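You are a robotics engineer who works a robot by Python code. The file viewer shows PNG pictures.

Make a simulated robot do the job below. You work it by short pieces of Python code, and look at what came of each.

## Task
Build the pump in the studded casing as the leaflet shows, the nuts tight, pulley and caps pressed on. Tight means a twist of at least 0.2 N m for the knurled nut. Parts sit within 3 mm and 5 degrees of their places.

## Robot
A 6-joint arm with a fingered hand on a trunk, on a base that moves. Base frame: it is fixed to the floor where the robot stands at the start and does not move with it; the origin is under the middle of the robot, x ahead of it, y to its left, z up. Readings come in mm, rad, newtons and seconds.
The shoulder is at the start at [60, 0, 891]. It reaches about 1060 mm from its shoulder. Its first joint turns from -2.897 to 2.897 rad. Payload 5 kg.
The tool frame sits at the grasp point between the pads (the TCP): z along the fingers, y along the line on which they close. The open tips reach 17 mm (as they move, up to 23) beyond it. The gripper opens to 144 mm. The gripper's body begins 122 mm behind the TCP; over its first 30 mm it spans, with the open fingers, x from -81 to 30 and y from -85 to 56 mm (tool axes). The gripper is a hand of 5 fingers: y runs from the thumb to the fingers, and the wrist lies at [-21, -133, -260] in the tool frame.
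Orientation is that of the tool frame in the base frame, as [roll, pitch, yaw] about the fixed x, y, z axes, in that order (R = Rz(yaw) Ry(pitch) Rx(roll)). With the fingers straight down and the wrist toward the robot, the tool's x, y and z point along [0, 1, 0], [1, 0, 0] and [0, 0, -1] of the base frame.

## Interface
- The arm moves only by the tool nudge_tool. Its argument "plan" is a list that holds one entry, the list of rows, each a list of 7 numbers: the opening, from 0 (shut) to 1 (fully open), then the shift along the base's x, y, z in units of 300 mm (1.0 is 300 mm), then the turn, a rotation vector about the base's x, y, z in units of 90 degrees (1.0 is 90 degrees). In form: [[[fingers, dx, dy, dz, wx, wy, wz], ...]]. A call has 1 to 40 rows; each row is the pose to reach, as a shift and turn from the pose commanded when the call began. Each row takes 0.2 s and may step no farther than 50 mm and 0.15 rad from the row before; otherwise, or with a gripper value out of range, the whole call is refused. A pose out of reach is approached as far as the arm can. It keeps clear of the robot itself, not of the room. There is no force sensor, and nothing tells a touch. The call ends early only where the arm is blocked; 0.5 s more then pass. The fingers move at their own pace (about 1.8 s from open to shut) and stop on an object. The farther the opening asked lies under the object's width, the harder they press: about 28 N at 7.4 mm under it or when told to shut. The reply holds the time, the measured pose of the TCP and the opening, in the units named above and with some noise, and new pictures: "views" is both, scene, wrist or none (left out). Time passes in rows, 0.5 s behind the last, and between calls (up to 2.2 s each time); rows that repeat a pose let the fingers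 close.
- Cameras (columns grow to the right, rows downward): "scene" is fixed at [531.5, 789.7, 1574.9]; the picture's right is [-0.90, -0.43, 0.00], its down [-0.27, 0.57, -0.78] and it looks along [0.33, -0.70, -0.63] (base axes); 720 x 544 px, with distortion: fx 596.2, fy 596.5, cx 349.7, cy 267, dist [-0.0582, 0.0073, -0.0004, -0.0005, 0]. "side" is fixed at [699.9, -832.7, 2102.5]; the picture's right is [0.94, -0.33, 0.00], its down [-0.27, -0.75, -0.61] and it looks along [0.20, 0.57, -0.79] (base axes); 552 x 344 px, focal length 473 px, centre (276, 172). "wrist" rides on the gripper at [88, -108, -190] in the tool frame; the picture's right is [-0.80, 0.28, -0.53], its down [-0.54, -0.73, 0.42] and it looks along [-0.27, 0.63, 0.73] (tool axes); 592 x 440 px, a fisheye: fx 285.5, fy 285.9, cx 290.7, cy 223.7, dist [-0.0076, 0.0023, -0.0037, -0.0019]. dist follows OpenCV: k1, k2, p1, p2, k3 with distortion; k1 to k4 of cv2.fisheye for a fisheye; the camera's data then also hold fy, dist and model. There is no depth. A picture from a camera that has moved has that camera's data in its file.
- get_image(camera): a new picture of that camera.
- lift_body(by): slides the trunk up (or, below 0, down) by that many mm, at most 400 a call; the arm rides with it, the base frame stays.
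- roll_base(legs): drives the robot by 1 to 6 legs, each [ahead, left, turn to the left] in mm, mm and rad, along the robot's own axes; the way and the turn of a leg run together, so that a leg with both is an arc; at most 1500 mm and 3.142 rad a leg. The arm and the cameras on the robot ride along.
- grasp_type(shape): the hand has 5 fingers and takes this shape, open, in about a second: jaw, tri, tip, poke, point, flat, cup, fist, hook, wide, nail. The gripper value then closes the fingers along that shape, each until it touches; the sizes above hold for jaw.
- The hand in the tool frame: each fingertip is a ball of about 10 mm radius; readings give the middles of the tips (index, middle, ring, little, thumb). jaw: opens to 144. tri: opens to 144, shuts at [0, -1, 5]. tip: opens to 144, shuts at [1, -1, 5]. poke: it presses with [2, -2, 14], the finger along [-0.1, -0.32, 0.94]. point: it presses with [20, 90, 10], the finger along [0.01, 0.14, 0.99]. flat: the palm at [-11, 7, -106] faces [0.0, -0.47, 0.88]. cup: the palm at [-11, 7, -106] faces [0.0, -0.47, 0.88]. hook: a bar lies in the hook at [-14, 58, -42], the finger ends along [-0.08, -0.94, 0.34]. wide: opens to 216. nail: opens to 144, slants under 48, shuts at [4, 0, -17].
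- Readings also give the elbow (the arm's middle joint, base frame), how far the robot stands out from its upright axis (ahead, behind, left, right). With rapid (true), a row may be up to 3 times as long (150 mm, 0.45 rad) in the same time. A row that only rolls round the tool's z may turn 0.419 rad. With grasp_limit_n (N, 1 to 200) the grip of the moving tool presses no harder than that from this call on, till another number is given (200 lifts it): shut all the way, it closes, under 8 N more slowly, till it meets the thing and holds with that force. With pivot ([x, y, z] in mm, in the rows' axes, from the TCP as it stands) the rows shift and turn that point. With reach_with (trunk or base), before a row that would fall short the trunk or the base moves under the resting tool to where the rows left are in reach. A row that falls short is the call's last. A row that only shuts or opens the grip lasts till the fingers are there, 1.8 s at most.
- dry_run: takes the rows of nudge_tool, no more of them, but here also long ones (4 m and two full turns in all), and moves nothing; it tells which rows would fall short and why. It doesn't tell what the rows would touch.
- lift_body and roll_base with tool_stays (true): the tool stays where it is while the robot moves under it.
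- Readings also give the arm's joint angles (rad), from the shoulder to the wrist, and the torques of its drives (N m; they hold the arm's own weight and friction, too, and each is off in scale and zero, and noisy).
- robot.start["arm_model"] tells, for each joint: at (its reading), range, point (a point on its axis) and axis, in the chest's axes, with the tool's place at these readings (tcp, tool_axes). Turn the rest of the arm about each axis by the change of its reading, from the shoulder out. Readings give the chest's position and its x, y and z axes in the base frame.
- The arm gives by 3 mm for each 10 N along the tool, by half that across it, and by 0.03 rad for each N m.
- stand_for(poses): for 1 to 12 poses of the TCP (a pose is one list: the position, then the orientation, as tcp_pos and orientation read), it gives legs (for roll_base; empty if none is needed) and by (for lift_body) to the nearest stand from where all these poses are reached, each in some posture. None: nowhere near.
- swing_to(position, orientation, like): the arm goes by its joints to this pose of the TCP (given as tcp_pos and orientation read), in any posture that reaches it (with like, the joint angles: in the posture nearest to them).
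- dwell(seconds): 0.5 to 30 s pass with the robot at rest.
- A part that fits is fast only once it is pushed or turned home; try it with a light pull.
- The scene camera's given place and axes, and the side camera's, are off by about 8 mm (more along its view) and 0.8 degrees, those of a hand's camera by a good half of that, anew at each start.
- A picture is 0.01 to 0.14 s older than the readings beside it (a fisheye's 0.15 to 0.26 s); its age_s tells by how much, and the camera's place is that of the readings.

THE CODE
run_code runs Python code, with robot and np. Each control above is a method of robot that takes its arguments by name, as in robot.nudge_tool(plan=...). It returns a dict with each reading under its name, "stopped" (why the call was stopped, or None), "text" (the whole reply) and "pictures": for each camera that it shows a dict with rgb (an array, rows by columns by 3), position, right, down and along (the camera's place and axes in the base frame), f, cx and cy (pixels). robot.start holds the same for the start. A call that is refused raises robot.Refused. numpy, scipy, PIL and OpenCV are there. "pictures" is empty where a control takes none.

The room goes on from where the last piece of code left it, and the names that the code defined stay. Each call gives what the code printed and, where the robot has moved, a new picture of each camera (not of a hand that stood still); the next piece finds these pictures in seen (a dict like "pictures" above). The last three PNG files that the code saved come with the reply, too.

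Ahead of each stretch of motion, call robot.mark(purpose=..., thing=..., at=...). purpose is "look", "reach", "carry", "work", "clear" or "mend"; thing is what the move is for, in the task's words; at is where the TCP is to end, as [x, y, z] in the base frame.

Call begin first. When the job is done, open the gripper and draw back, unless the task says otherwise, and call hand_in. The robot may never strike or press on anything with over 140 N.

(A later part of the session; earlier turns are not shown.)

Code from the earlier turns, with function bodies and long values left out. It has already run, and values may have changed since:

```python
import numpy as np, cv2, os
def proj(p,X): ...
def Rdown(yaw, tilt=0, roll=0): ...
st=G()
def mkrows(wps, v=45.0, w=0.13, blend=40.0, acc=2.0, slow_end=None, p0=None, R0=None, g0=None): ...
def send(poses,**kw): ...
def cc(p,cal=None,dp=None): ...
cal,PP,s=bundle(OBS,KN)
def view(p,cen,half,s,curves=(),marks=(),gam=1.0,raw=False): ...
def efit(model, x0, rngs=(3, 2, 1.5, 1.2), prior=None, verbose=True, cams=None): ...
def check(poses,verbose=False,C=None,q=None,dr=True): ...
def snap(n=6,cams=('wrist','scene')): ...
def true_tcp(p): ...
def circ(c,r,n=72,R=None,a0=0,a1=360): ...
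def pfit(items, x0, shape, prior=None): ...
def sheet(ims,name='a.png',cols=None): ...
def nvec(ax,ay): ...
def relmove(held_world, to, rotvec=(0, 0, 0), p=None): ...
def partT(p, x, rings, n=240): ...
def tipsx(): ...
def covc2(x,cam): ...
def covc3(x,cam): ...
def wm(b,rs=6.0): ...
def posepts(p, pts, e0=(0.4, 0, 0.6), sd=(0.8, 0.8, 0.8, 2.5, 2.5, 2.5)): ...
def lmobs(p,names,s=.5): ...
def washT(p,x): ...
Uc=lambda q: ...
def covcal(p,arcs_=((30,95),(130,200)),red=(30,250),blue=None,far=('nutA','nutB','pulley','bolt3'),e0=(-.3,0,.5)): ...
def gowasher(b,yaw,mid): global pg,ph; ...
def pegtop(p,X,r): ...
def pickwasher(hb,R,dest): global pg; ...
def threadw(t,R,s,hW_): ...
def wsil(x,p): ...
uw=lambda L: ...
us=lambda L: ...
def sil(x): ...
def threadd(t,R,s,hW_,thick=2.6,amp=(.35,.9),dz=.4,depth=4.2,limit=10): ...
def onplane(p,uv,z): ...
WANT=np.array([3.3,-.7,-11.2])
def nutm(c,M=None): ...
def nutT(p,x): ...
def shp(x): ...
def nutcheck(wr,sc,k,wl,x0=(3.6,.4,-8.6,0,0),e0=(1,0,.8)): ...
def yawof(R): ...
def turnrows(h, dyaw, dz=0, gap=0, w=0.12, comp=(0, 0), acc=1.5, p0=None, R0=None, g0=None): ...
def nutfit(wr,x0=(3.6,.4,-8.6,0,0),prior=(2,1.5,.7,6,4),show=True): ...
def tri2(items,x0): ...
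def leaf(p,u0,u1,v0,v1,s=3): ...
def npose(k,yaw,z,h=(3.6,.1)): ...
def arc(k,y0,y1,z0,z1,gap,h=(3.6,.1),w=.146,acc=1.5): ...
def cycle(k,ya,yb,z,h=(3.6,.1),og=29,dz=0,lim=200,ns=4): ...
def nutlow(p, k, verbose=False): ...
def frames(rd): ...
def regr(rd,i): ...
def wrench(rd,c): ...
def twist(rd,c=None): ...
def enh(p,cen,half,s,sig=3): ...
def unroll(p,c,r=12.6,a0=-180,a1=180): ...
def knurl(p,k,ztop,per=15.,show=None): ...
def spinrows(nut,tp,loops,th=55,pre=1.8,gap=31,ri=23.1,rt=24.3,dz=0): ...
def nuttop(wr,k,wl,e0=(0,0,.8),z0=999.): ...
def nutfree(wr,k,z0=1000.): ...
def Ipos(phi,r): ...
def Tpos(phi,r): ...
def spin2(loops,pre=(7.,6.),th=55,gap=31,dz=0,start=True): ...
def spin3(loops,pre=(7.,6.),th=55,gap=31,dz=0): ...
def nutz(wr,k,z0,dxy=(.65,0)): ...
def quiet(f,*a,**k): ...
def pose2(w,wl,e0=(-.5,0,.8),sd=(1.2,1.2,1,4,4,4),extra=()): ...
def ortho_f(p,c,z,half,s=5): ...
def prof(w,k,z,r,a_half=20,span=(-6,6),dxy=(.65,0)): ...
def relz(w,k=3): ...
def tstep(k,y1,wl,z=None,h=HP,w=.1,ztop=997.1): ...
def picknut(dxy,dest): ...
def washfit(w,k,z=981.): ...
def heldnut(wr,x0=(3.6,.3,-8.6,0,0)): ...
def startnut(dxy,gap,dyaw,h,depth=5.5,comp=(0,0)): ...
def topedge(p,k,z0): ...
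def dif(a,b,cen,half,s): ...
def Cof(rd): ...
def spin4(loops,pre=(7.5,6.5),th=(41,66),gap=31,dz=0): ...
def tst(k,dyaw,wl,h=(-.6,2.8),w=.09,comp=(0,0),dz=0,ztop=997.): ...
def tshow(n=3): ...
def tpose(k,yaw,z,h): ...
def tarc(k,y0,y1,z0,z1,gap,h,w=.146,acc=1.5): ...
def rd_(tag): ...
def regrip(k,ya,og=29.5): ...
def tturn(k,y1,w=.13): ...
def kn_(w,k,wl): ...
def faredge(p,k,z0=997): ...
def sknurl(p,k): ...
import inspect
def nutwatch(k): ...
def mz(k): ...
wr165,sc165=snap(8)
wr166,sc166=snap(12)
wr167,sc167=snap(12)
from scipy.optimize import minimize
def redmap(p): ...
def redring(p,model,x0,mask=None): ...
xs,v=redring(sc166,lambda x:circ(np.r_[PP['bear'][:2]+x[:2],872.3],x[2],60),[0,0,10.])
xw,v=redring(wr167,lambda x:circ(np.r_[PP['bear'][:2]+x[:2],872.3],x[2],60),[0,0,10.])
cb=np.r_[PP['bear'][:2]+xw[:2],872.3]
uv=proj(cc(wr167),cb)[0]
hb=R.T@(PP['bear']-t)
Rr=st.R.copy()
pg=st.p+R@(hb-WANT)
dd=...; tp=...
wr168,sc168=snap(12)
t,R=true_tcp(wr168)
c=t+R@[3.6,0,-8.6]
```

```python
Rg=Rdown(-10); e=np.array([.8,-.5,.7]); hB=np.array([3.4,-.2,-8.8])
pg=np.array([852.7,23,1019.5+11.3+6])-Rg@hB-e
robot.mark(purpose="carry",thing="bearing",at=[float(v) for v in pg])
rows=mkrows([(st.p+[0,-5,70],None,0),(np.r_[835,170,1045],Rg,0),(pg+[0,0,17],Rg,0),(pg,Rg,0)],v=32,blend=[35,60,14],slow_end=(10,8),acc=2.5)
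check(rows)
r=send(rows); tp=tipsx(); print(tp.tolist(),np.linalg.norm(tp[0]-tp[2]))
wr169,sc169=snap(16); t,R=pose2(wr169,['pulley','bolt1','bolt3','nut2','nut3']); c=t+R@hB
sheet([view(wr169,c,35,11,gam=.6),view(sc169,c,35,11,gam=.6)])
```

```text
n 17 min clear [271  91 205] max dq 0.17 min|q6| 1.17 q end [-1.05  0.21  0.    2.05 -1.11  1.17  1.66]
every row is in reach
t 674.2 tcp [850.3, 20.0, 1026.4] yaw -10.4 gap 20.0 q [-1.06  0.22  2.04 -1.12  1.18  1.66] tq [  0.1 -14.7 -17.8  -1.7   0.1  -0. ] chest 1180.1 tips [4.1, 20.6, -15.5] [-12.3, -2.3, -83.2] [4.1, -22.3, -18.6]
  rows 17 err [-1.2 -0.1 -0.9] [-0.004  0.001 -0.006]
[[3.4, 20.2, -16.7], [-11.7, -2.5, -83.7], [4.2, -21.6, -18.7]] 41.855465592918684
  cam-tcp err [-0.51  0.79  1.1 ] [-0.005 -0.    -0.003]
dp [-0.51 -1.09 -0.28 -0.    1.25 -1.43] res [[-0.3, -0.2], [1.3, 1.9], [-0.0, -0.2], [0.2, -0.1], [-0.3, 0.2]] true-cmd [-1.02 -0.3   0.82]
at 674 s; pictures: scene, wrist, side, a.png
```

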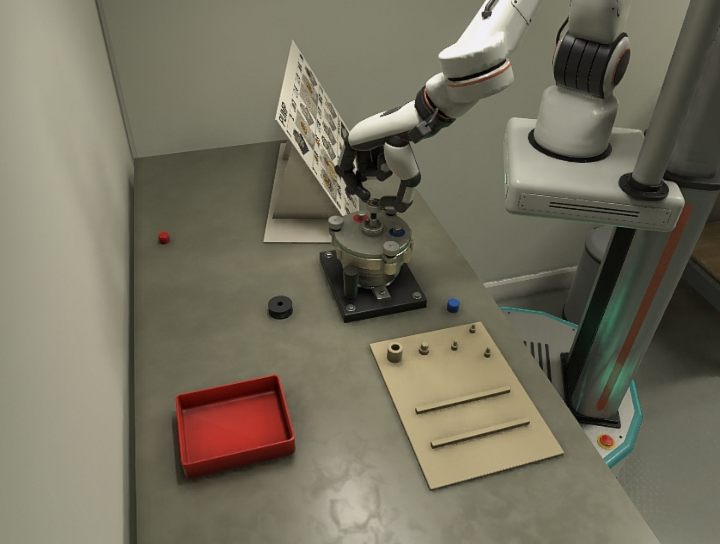

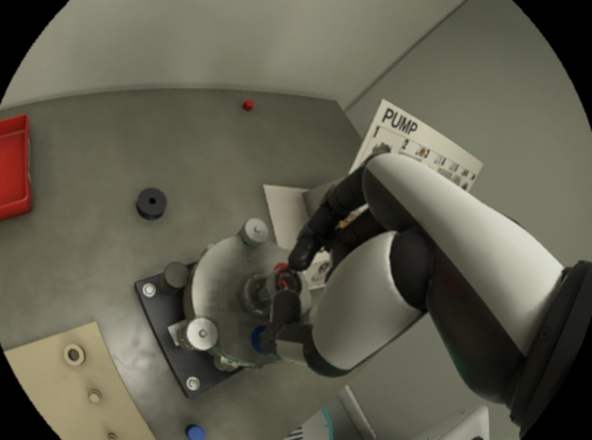

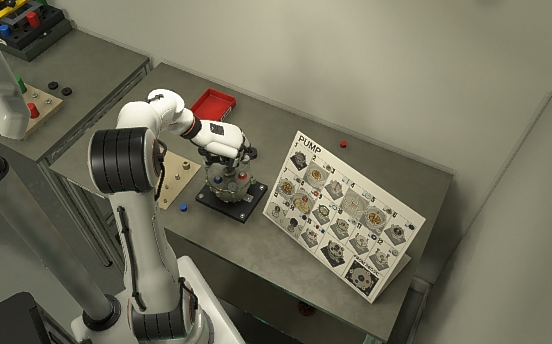

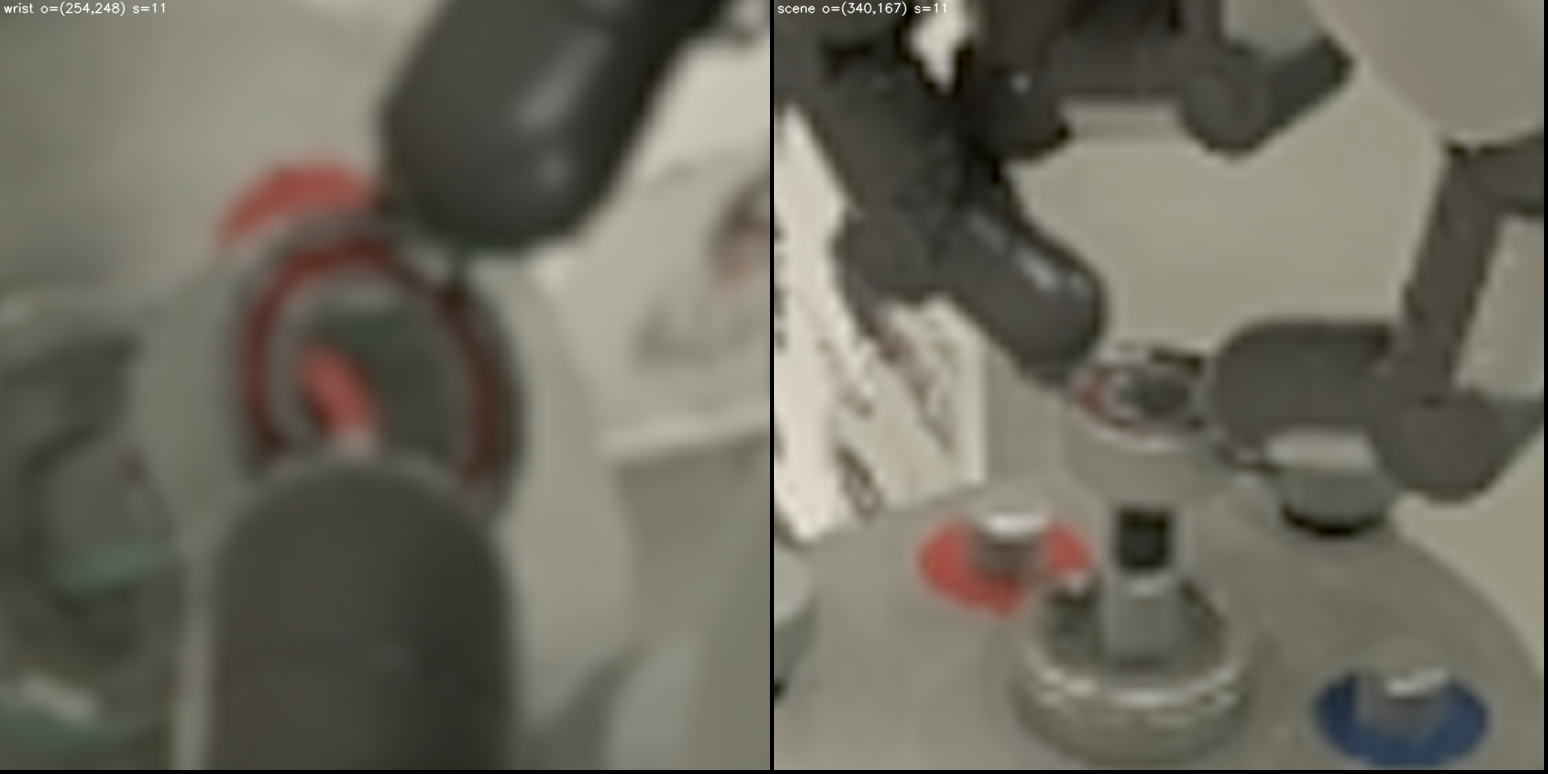

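```python
def uv_(o,s,pts): return [np.array([(a+.5)/s-.5+o[0],(b+.5)/s-.5+o[1]]) for a,b in pts]
RB=[(0,14.15),(0,10.15),(0,6.3),(11.3,14.15),(11.3,6.3)]
im1=view(wr169,c,24,18,gam=.8); im1=enh(im1) if False else im1
f=wr169['f32']; 
def stretch(im,lo=2,hi=90):
    a,b=np.percentile(im,lo),np.percentile(im,hi); return np.clip((im.astype(np.float32)-a)/(b-a)*235+10,0,255).astype(np.uint8)
sheet([stretch(im1),stretch(view(sc169,c-[0,0,8],18,24,gam=.9),2,97)])
```

```text
at 674 s; pictures: a.png
```

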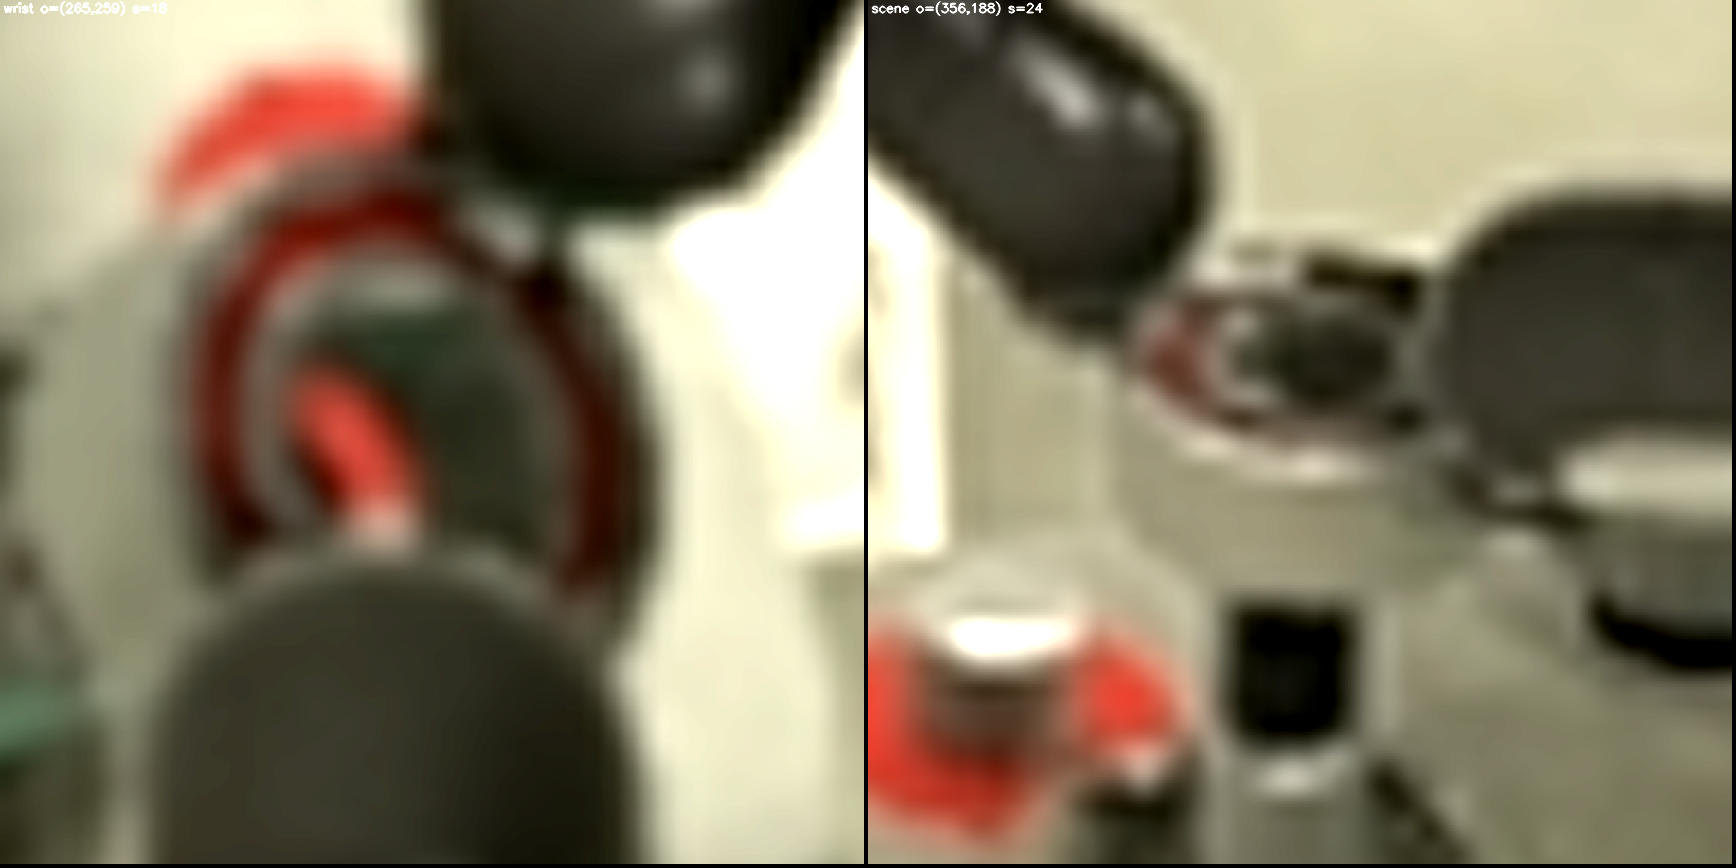

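```python
ow=(265,259); os_=(356,188)
items=[(wr169,1,uv_(ow,18,[(215,400),(228,320),(280,238),(380,207),(590,400),(598,480),(580,570),(240,530)])),
       (wr169,0,uv_(ow,18,[(668,480),(650,590),(625,350),(300,148),(235,190),(178,300),(172,420)])),
       (wr169,3,uv_(ow,18,[(18,420),(35,335),(100,265),(40,540),(90,620)])),
       (wr169,4,uv_(ow,18,[(350,362),(400,420),(428,490)])),
       (sc169,1,uv_(os_,24,[(1172-868,355),(1200-868,405),(1290-868,432),(1200-868,305)])),
       (sc169,0,uv_(os_,24,[(1300-868,468),(1200-868,440),(1130-868,380),(1300-868,245)])),
       (sc169,3,uv_(os_,24,[(1290-868,602),(1420-868,590),(1150-868,545)]))]
xb=pfit(items,[3.6,0,-8.8,0,0],lambda x:partT(wr169,x,RB),prior=np.array([3,3,1.5,10,10]))
cv=partT(wr169,xb,RB,120); t,R=true_tcp(wr169); cB=t+R@xb[:3]; nw=R@nvec(xb[3],xb[4]); print('top',cB,'n',nw,'bottom',cB-11.3*nw)
sheet([view(wr169,c,24,18,curves=cv,gam=.6),view(sc169,c-[0,0,8],18,24,curves=cv+[circ(np.array([852.7,23,1004.5]),6,30)],gam=.7)])
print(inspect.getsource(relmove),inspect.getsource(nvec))
```

```text
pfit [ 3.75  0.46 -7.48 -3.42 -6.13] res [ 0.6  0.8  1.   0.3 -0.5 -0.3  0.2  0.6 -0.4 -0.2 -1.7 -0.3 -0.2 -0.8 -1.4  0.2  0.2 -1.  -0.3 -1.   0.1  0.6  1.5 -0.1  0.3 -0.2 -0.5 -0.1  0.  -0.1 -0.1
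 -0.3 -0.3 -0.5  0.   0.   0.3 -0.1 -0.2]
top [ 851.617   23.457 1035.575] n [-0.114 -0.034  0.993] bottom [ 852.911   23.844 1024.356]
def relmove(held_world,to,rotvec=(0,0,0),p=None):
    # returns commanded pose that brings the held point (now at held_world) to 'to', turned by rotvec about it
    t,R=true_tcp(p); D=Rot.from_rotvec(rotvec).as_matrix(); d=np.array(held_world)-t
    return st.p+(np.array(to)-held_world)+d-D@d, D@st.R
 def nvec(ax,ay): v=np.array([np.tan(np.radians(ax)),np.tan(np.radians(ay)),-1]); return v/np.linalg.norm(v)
at 674 s; pictures: a.png
```

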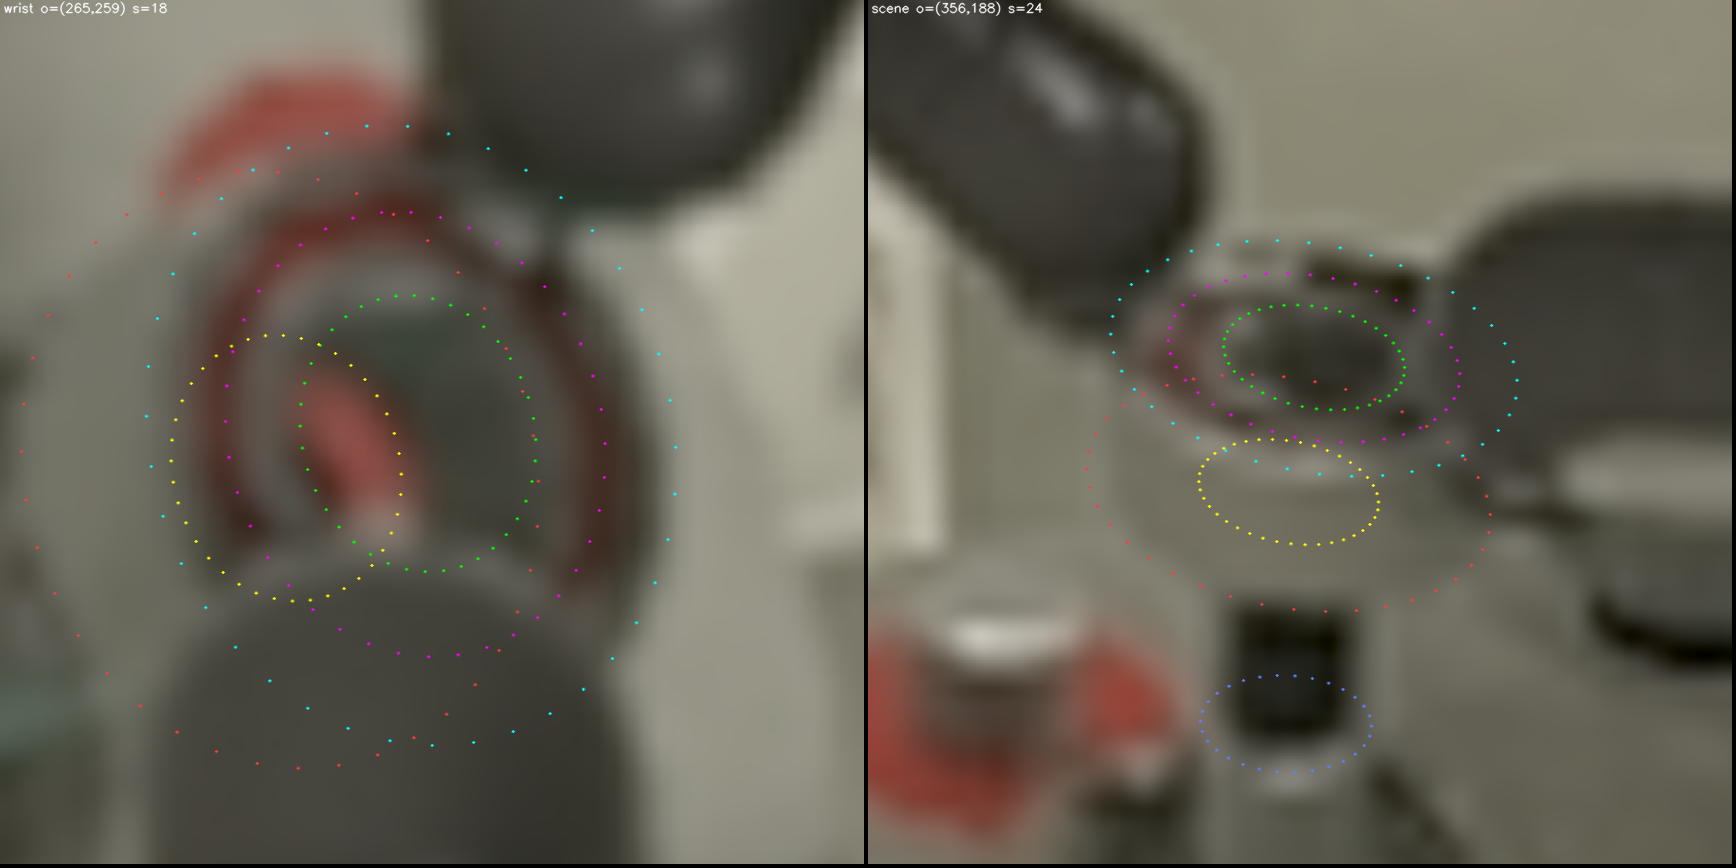

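```python
def shp(x): return partT(wr169,x[:5],[(0,x[5]),(0,x[6]),(0,6.3),(11.3,x[5]),(11.3,x[7])])
xb=pfit(items,[3.6,0,-8.8,0,0,14,10.2,6.3],shp,prior=np.array([3,3,1.5,15,15,1,.5,1]))
cv=[c_[::2] for c_ in shp(xb)]; t,R=true_tcp(wr169); cB=t+R@xb[:3]; nw=R@nvec(xb[3],xb[4]); print('top',cB,'n',nw,'bottom',cB-11.3*nw)
x2=efit(lambda x:[dict(p=sc165,P=circ(np.array([x[0],x[1],1019.5]),4.75,40),mask=np.abs(np.cos(np.linspace(0,2*np.pi,40)-np.radians(22)))>.6)],[852.7,23],(2,1.5,1))
print(x2)
sheet([view(wr169,c,24,18,curves=cv,gam=.6),view(sc169,c-[0,0,8],18,24,curves=cv+[circ(np.array([852.7,23,1004.5]),6,30)],gam=.7)])
```

```text
pfit [ 4.24  0.04 -8.04 -1.99 -0.4  13.58 10.42  8.15] res [ 0.   0.   0.3  0.1 -0.2 -0.3 -0.1  0.5  0.5  0.4 -0.4  0.2 -0.  -0.6 -0.9  0.4  0.7 -0.1 -0.2 -0.9 -0.1  0.   0.3 -0.3  0.1 -0.1 -0.3  0.4  0.2 -0.1  0.3
  0.1  0.1 -0.2  0.1  0.   0.2 -0.  -0.  -0.1  0.1  0.6]
top [ 851.29    24.023 1036.134] n [-0.012 -0.028  1.   ] bottom [ 851.427   24.336 1024.839]
fit [852.28  23.72] +- [0.88 1.87] n [23] med 0.288
[852.285  23.724]
at 674 s; pictures: a.png
```

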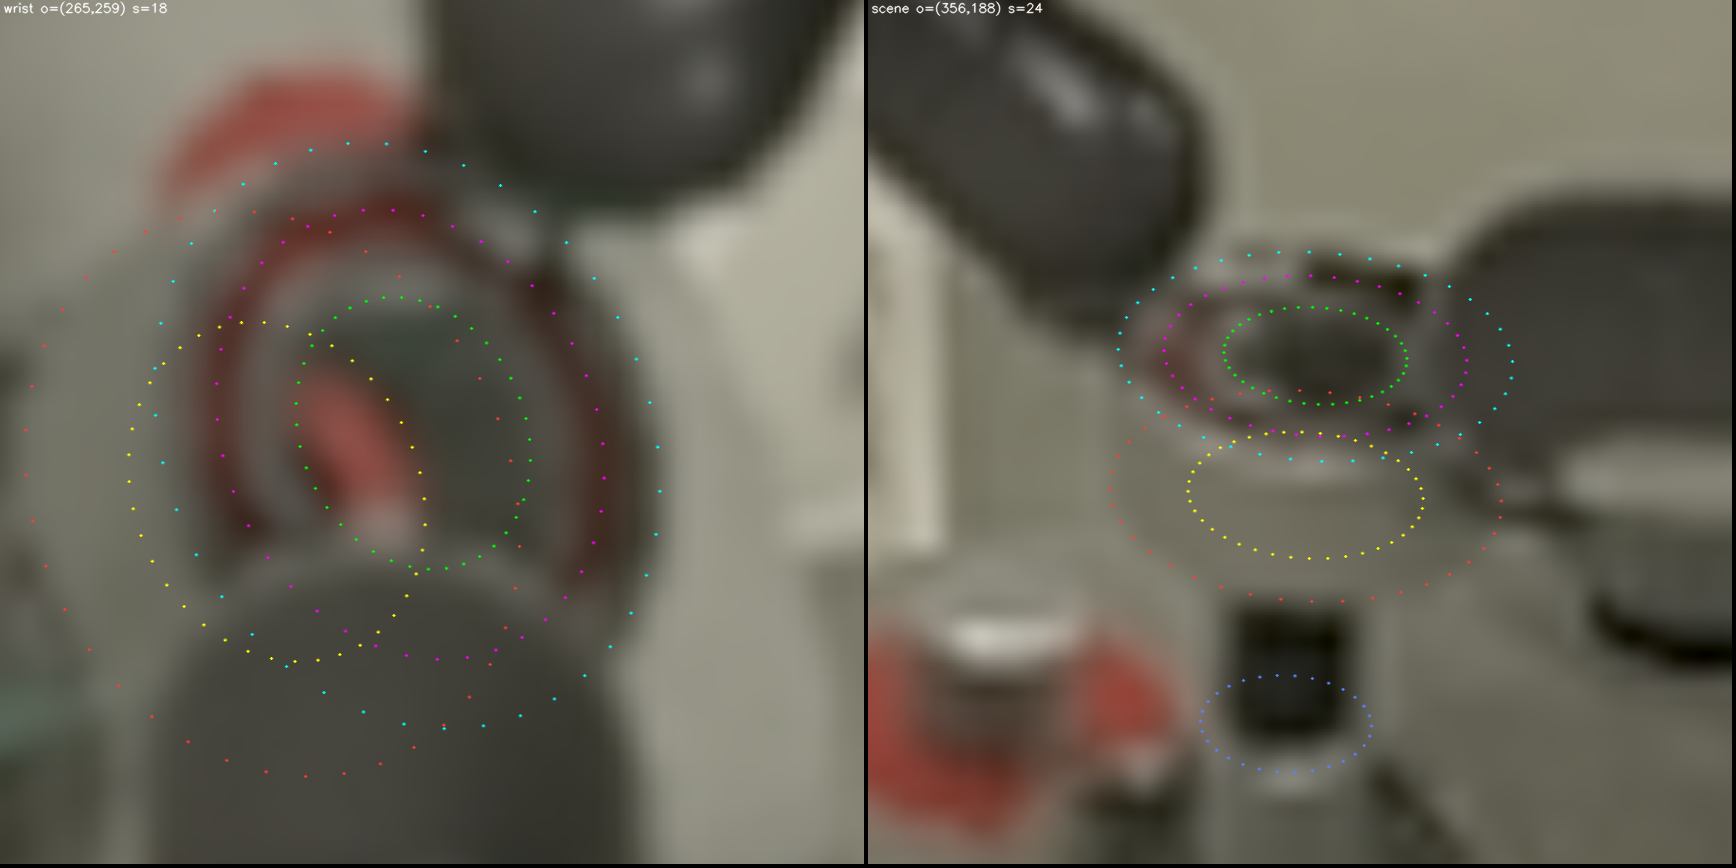

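```python
nw=np.array([-.035,-.03,1.]); nw/=np.linalg.norm(nw); bot=np.array([851.9,24.1,1024.6])
pA,RA=relmove(bot,[852.6,23.1,1022.0],np.cross(nw,[0,0,1.]),wr169); pB=pA-[0,0,15.5]
r=send(mkrows([(pA,RA,0),(pB,RA,0)],v=4,blend=1,acc=1)); tp=tipsx(); print(tp.tolist(),np.linalg.norm(tp[0]-tp[2]),'F',twist(r)[0][:3].round(1))
wr170,sc170=snap(16); t,R=pose2(wr170,['pulley','bolt3','nut2','nut3']); c=t+R@xb[:3]; print(c)
cv=partT(wr170,xb[:5],[(0,13.6),(0,10.4),(11.3,13.6)],120)+[circ(np.array([852.6,23.1,1019.5]),4.75,30)]
sheet([view(wr170,c,24,18,curves=cv,gam=.6),view(sc170,c-[0,0,8],18,24,curves=cv,gam=.7)])
```

```text
t 675.9 tcp [851.7, 17.8, 1011.1] yaw -10.3 gap 20.0 q [-1.04  0.26  2.02 -1.08  1.16  1.63] tq [  0.7 -15.  -17.6  -1.5   0.   -0. ] chest 1180.1 tips [4.1, 20.6, -15.5] [-12.3, -2.3, -83.2] [4.1, -22.3, -18.6]
  rows 6 err [-0.6 -1.4  1.7] [ 0.001 -0.001 -0.005]
[[4.0, 20.7, -16.4], [-12.3, -2.1, -83.2], [3.6, -20.9, -18.2]] 41.64084533243771 F [ 0.4  0.  -0.4]
  cam-tcp err [0.42 0.39 0.89] [ 0.002 -0.    -0.   ]
dp [-1.07 -1.39 -0.25  0.71 -0.11 -0.11] res [[-0.1, -0.0], [0.0, -0.1], [0.0, -0.0], [0.0, 0.2]] true-cmd [-0.65 -1.    0.63]
[ 852.734   22.613 1017.895]
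at 676 s; pictures: scene, wrist, side, a.png
```

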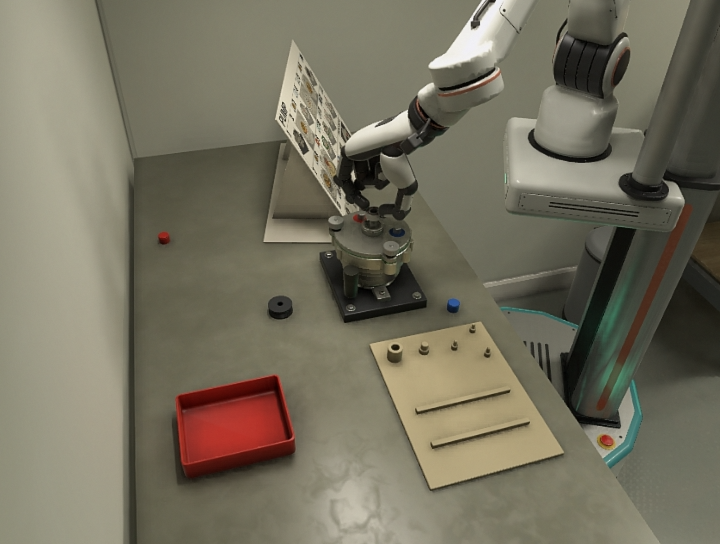

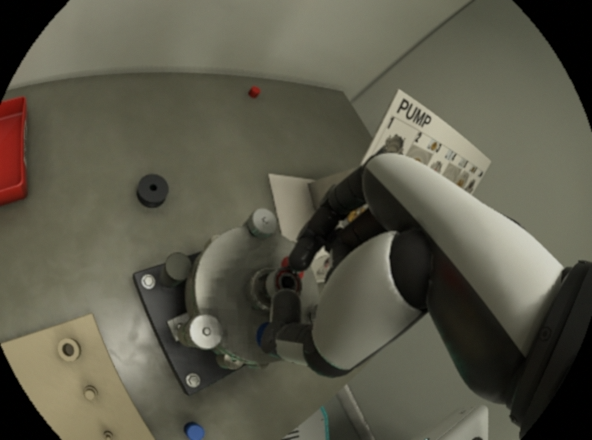

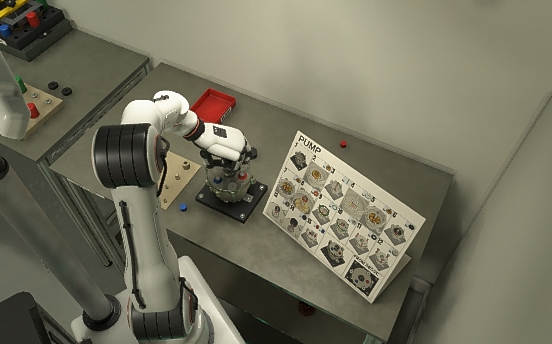

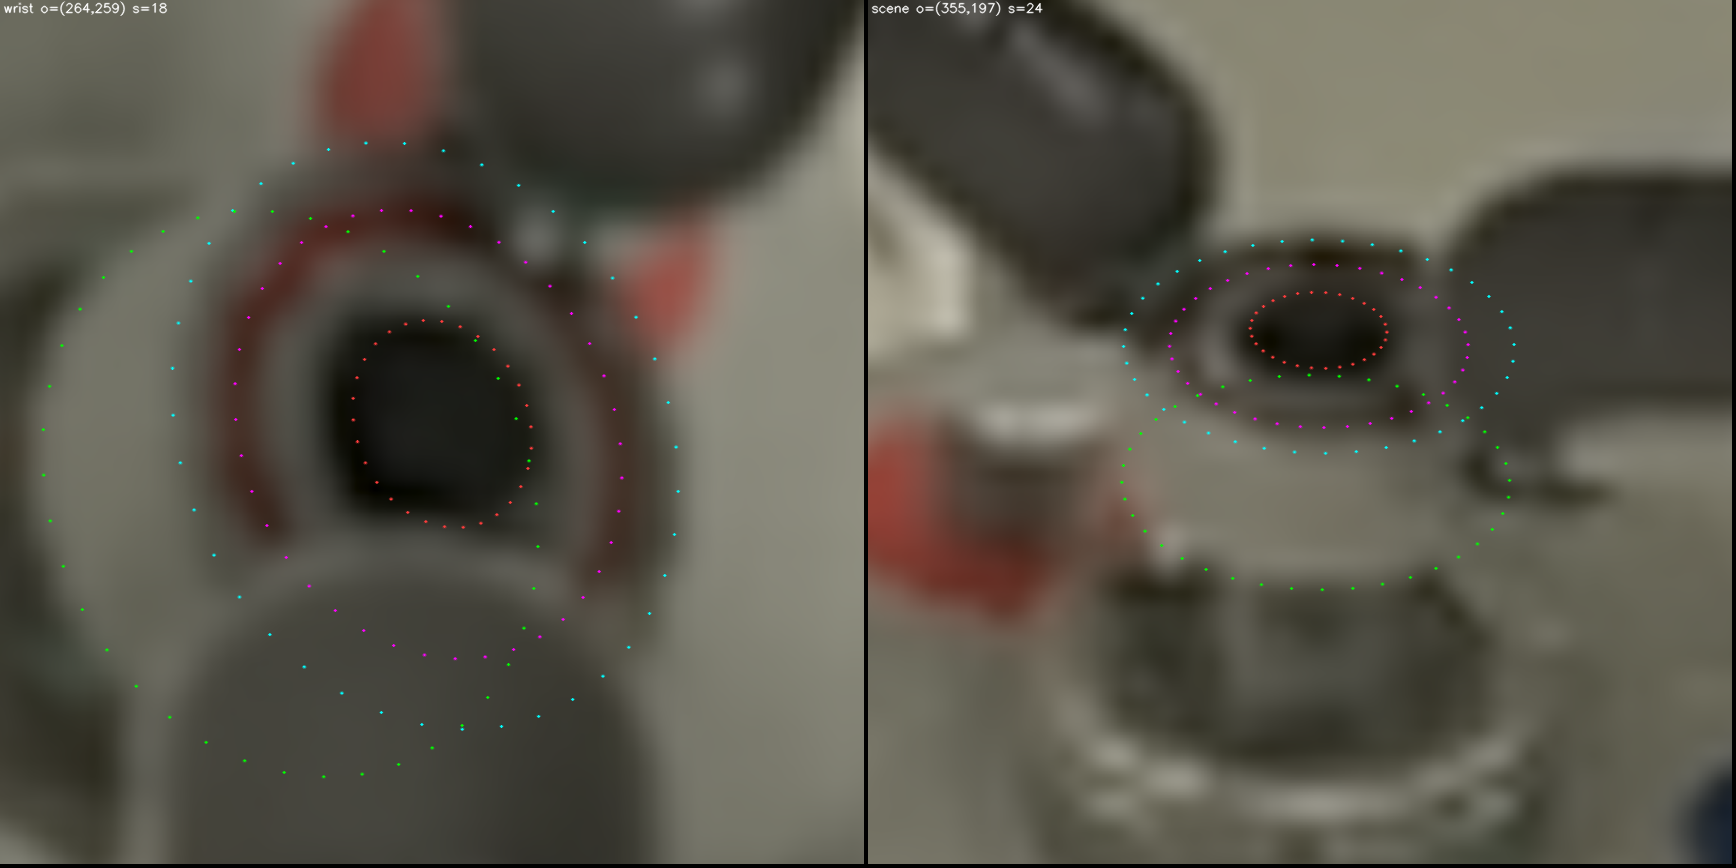

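```python
def fz(tag=''):
    r=st.last; tp=tipsx(); print('   ',tag,'F',twist(r)[0][:3].round(1),'tips',tp[[0,2]].tolist(),'d',np.linalg.norm(tp[0]-tp[2]).round(1))
r=send(turnrows((4.2,0),-5,dz=-7,w=.03,comp=(0,.2),acc=1)); fz()
wr171,sc171=snap(16); t,R=pose2(wr171,['pulley','bolt3','nut2','nut3']); c=t+R@xb[:3]; print(c)
cv=partT(wr171,xb[:5],[(0,13.6),(0,10.4),(11.3,13.6)],120)+[circ(np.array([852.6,23.1,1019.5]),4.75,30)]
sheet([view(wr171,c,24,18,curves=cv,gam=.6),view(sc171,c-[0,0,8],18,24,curves=cv,gam=.7)])
```

```text
t 677.1 tcp [852.5, 18.2, 1002.5] yaw -15.2 gap 17.1 q [-1.04  0.29  1.99 -1.08  1.21  1.67] tq [ -1.3 -16.2 -16.4  -1.4   0.2  -0. ] chest 1180.1 tips [5.0, 18.9, -15.3] [-12.3, -2.3, -83.2] [3.3, -20.7, -18.2]
  rows 4 err [ 0.5 -1.3  0.1] [-0.003 -0.001 -0.003]
     F [-1.8 -0.2  1.4] tips [[5.4, 19.7, -15.4], [2.9, -20.1, -18.2]] d 40.0
  cam-tcp err [-0.43 -1.    1.82] [-0.001  0.    -0.   ]
dp [ 0.73  0.26 -0.98  1.03 -0.26  0.61] res [[-0.1, -0.1], [0.1, -0.1], [0.1, -0.1], [-0.2, 0.2]] true-cmd [ 0.3  -0.74  0.84]
[ 853.714   23.061 1011.093]
at 677 s; pictures: scene, wrist, side, a.png
```

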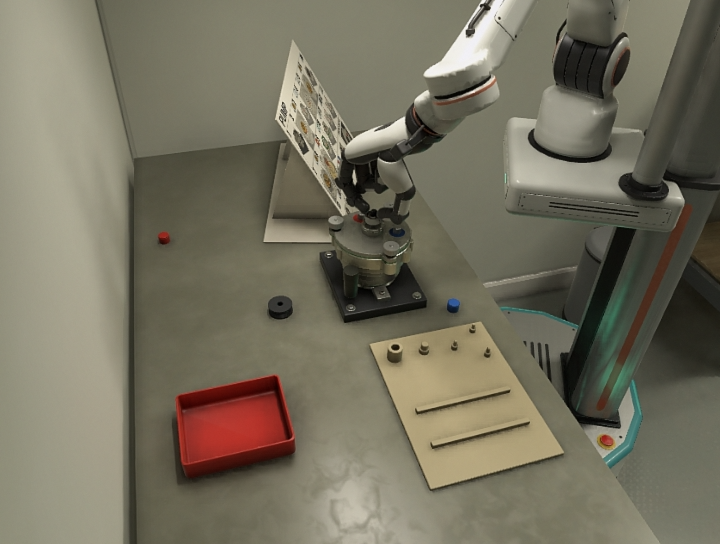

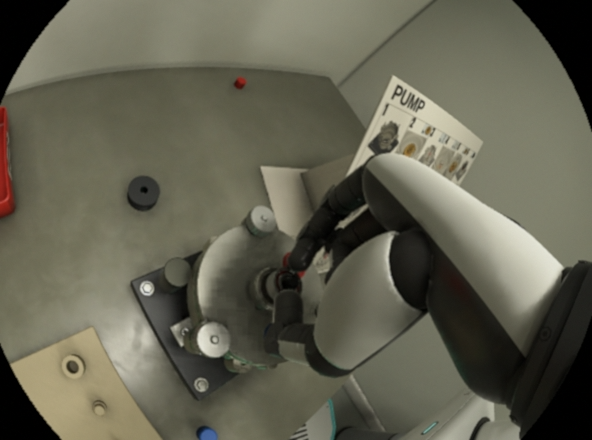

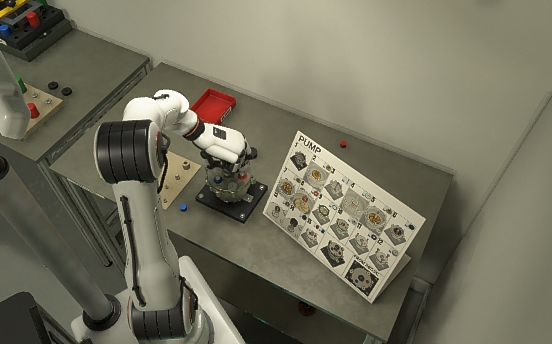

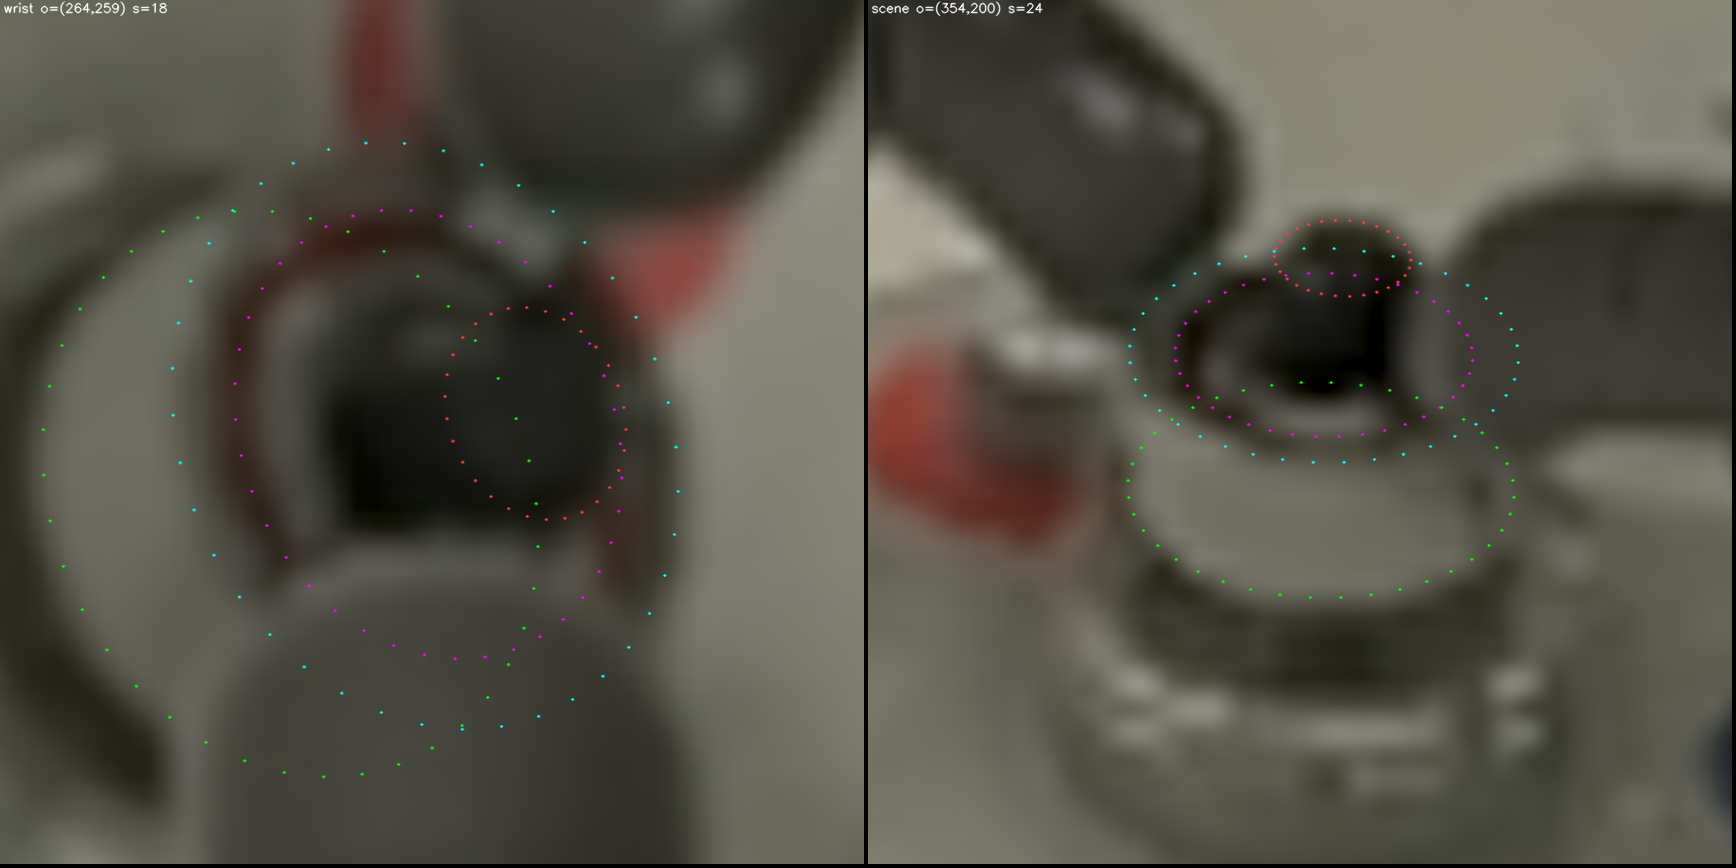

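```python
r=send(turnrows((4.2,0),3,dz=-11.5,w=.012,comp=(-.7,0),acc=1)); fz()
wr172,sc172=snap(16); t,R=pose2(wr172,['pulley','bolt3','nut2','nut3']); c=t+R@xb[:3]; print(c)
cv=partT(wr172,xb[:5],[(0,13.6),(0,10.4),(11.3,13.6)],120)+[circ(np.array([852.6,23.1,1019.5]),4.75,30)]
sheet([view(wr172,c,30,14,curves=cv,gam=.6),view(sc172,c-[0,0,4],22,19,curves=cv,gam=.7)])
```

```text
t 678.8 tcp [852.3, 19.2, 993.0] yaw -12.4 gap 17.3 q [-1.04  0.3   2.02 -1.08  1.15  1.68] tq [ -2.4 -14.8 -15.1  -0.8  -0.3   0. ] chest 1180.2 tips [5.4, 19.6, -14.5] [-12.3, -2.3, -83.2] [2.4, -20.1, -18.1]
  rows 6 err [ 0.8 -0.3  2.1] [-0.001 -0.001 -0.006]
     F [-3.1  2.1 -2.4] tips [[4.5, 20.5, -14.9], [1.9, -20.0, -18.6]] d 40.8
  cam-tcp err [ 1.24 -0.66  3.36] [-0.003  0.001 -0.   ]
dp [-0.46 -0.67 -1.16  2.55 -1.11 -0.85] res [[-0.1, -0.1], [0.0, -0.0], [0.0, -0.1], [0.1, 0.2]] true-cmd [ 0.77 -1.32  2.2 ]
[ 853.476   22.5   1000.946]
at 679 s; pictures: scene, wrist, side, a.png
```

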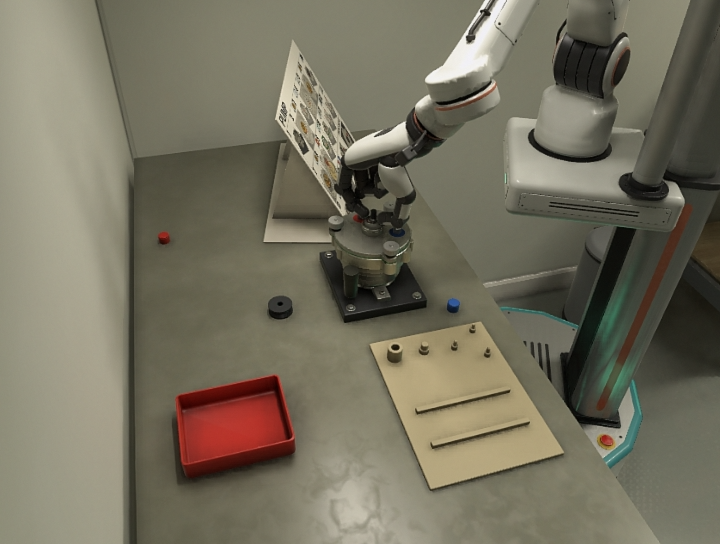

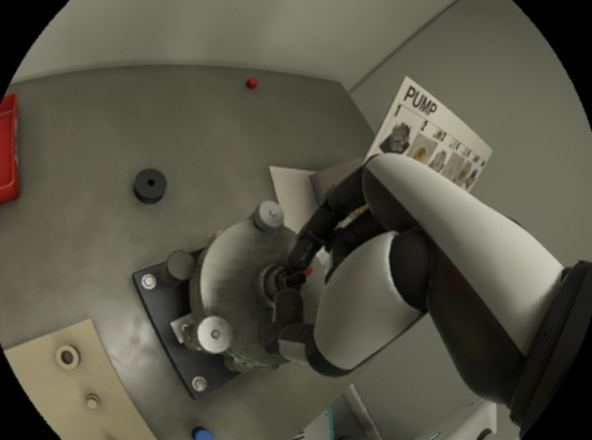

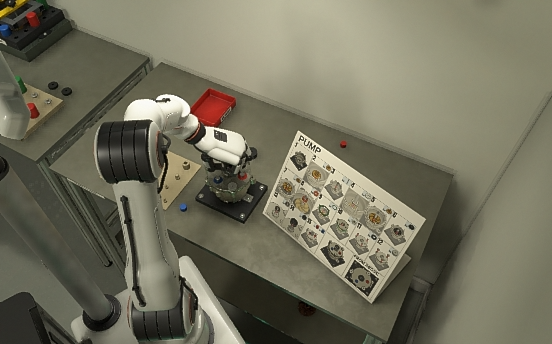

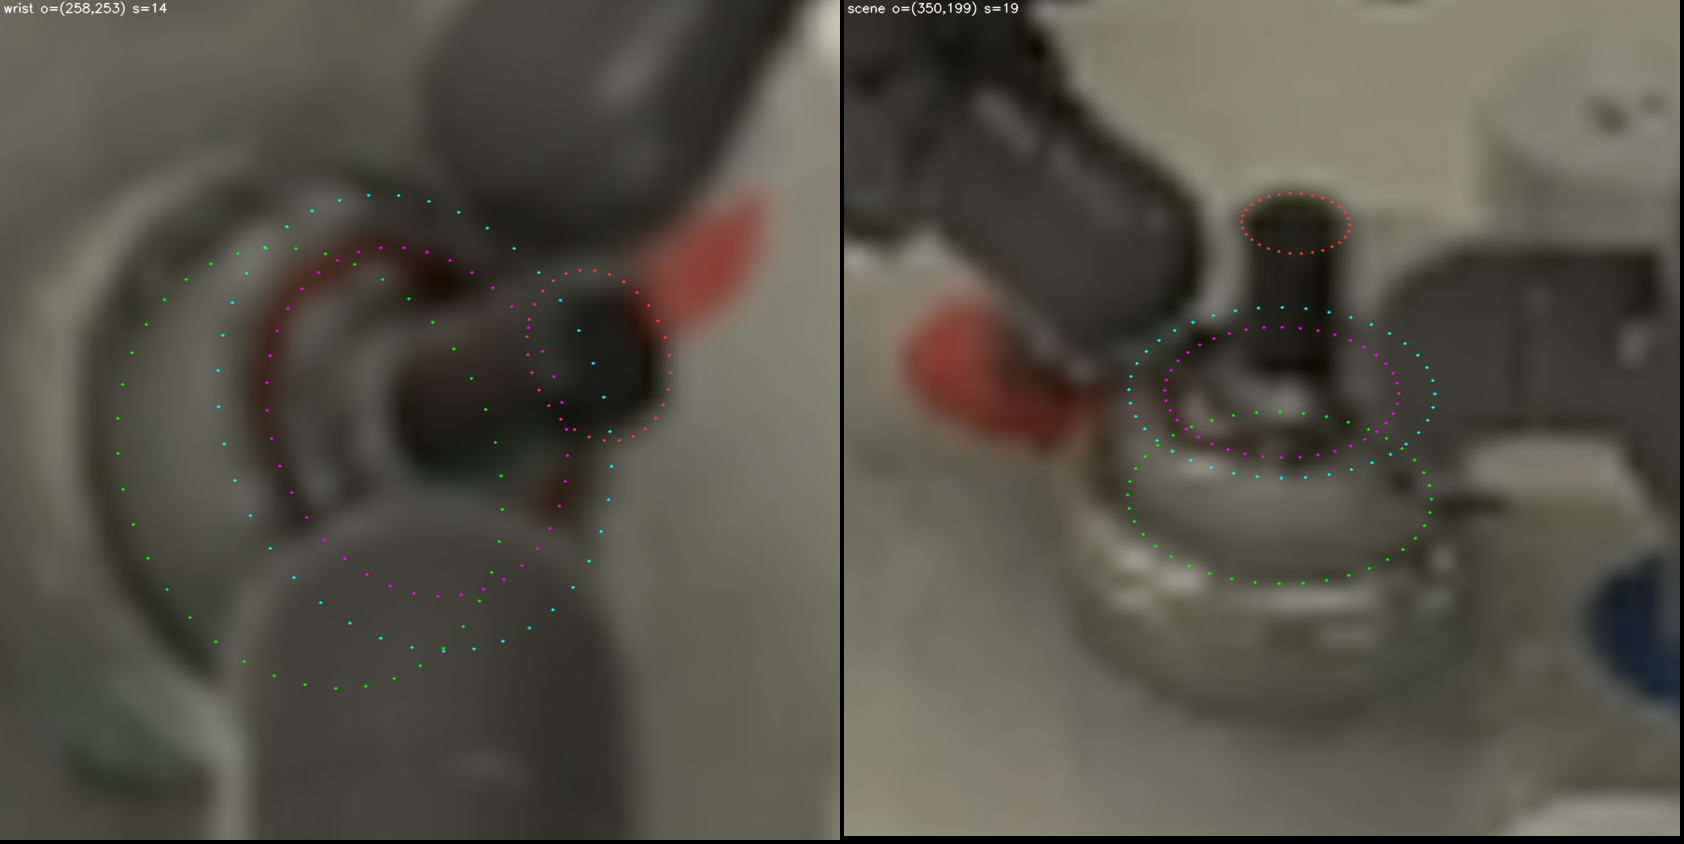

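```python
r=send([(st.p+[.3,-.2,-1],st.R,0),(st.p+[.4,-.3,-1.5],st.R,30),(st.p+[.4,-.3,-1],st.R,35)]); fz()
wr173,sc173=snap(16); t,R=pose2(wr173,['pulley','bolt3','nut2','nut3'])
c=np.array([853,23,998.])
cv=[circ(c,13.6,40),circ(c,10.4,40),circ(c-[0,0,7.8],13.6,40)]
sheet([view(wr173,c,30,14,curves=cv,gam=.6),view(sc173,c-[0,0,1],22,19,curves=cv,gam=.7)])
```

```text
t 680.6 tcp [851.4, 17.9, 990.6] yaw -12.4 gap 34.3 q [-1.04  0.3   2.02 -1.08  1.15  1.68] tq [ -0.  -15.1 -16.6  -1.5   0.2   0. ] chest 1180.1 tips [3.2, 27.8, -16.4] [-12.5, -5.1, -67.6] [1.9, -29.1, -17.6]
  rows 3 err [-0.5 -1.3  0.7] [-0.004  0.001 -0.006]
     F [ 0.3  0.2 -0.7] tips [[2.4, 28.7, -16.1], [1.4, -28.5, -18.4]] d 57.3
  cam-tcp err [-0.01 -0.01  1.15] [-0.003  0.001 -0.002]
dp [-0.34 -0.82 -0.39  1.35  0.39  0.7 ] res [[-0.2, -0.1], [0.1, -0.0], [0.1, -0.1], [0.0, 0.2]] true-cmd [-0.34 -0.83  0.76]
at 681 s; pictures: scene, wrist, side, a.png
```

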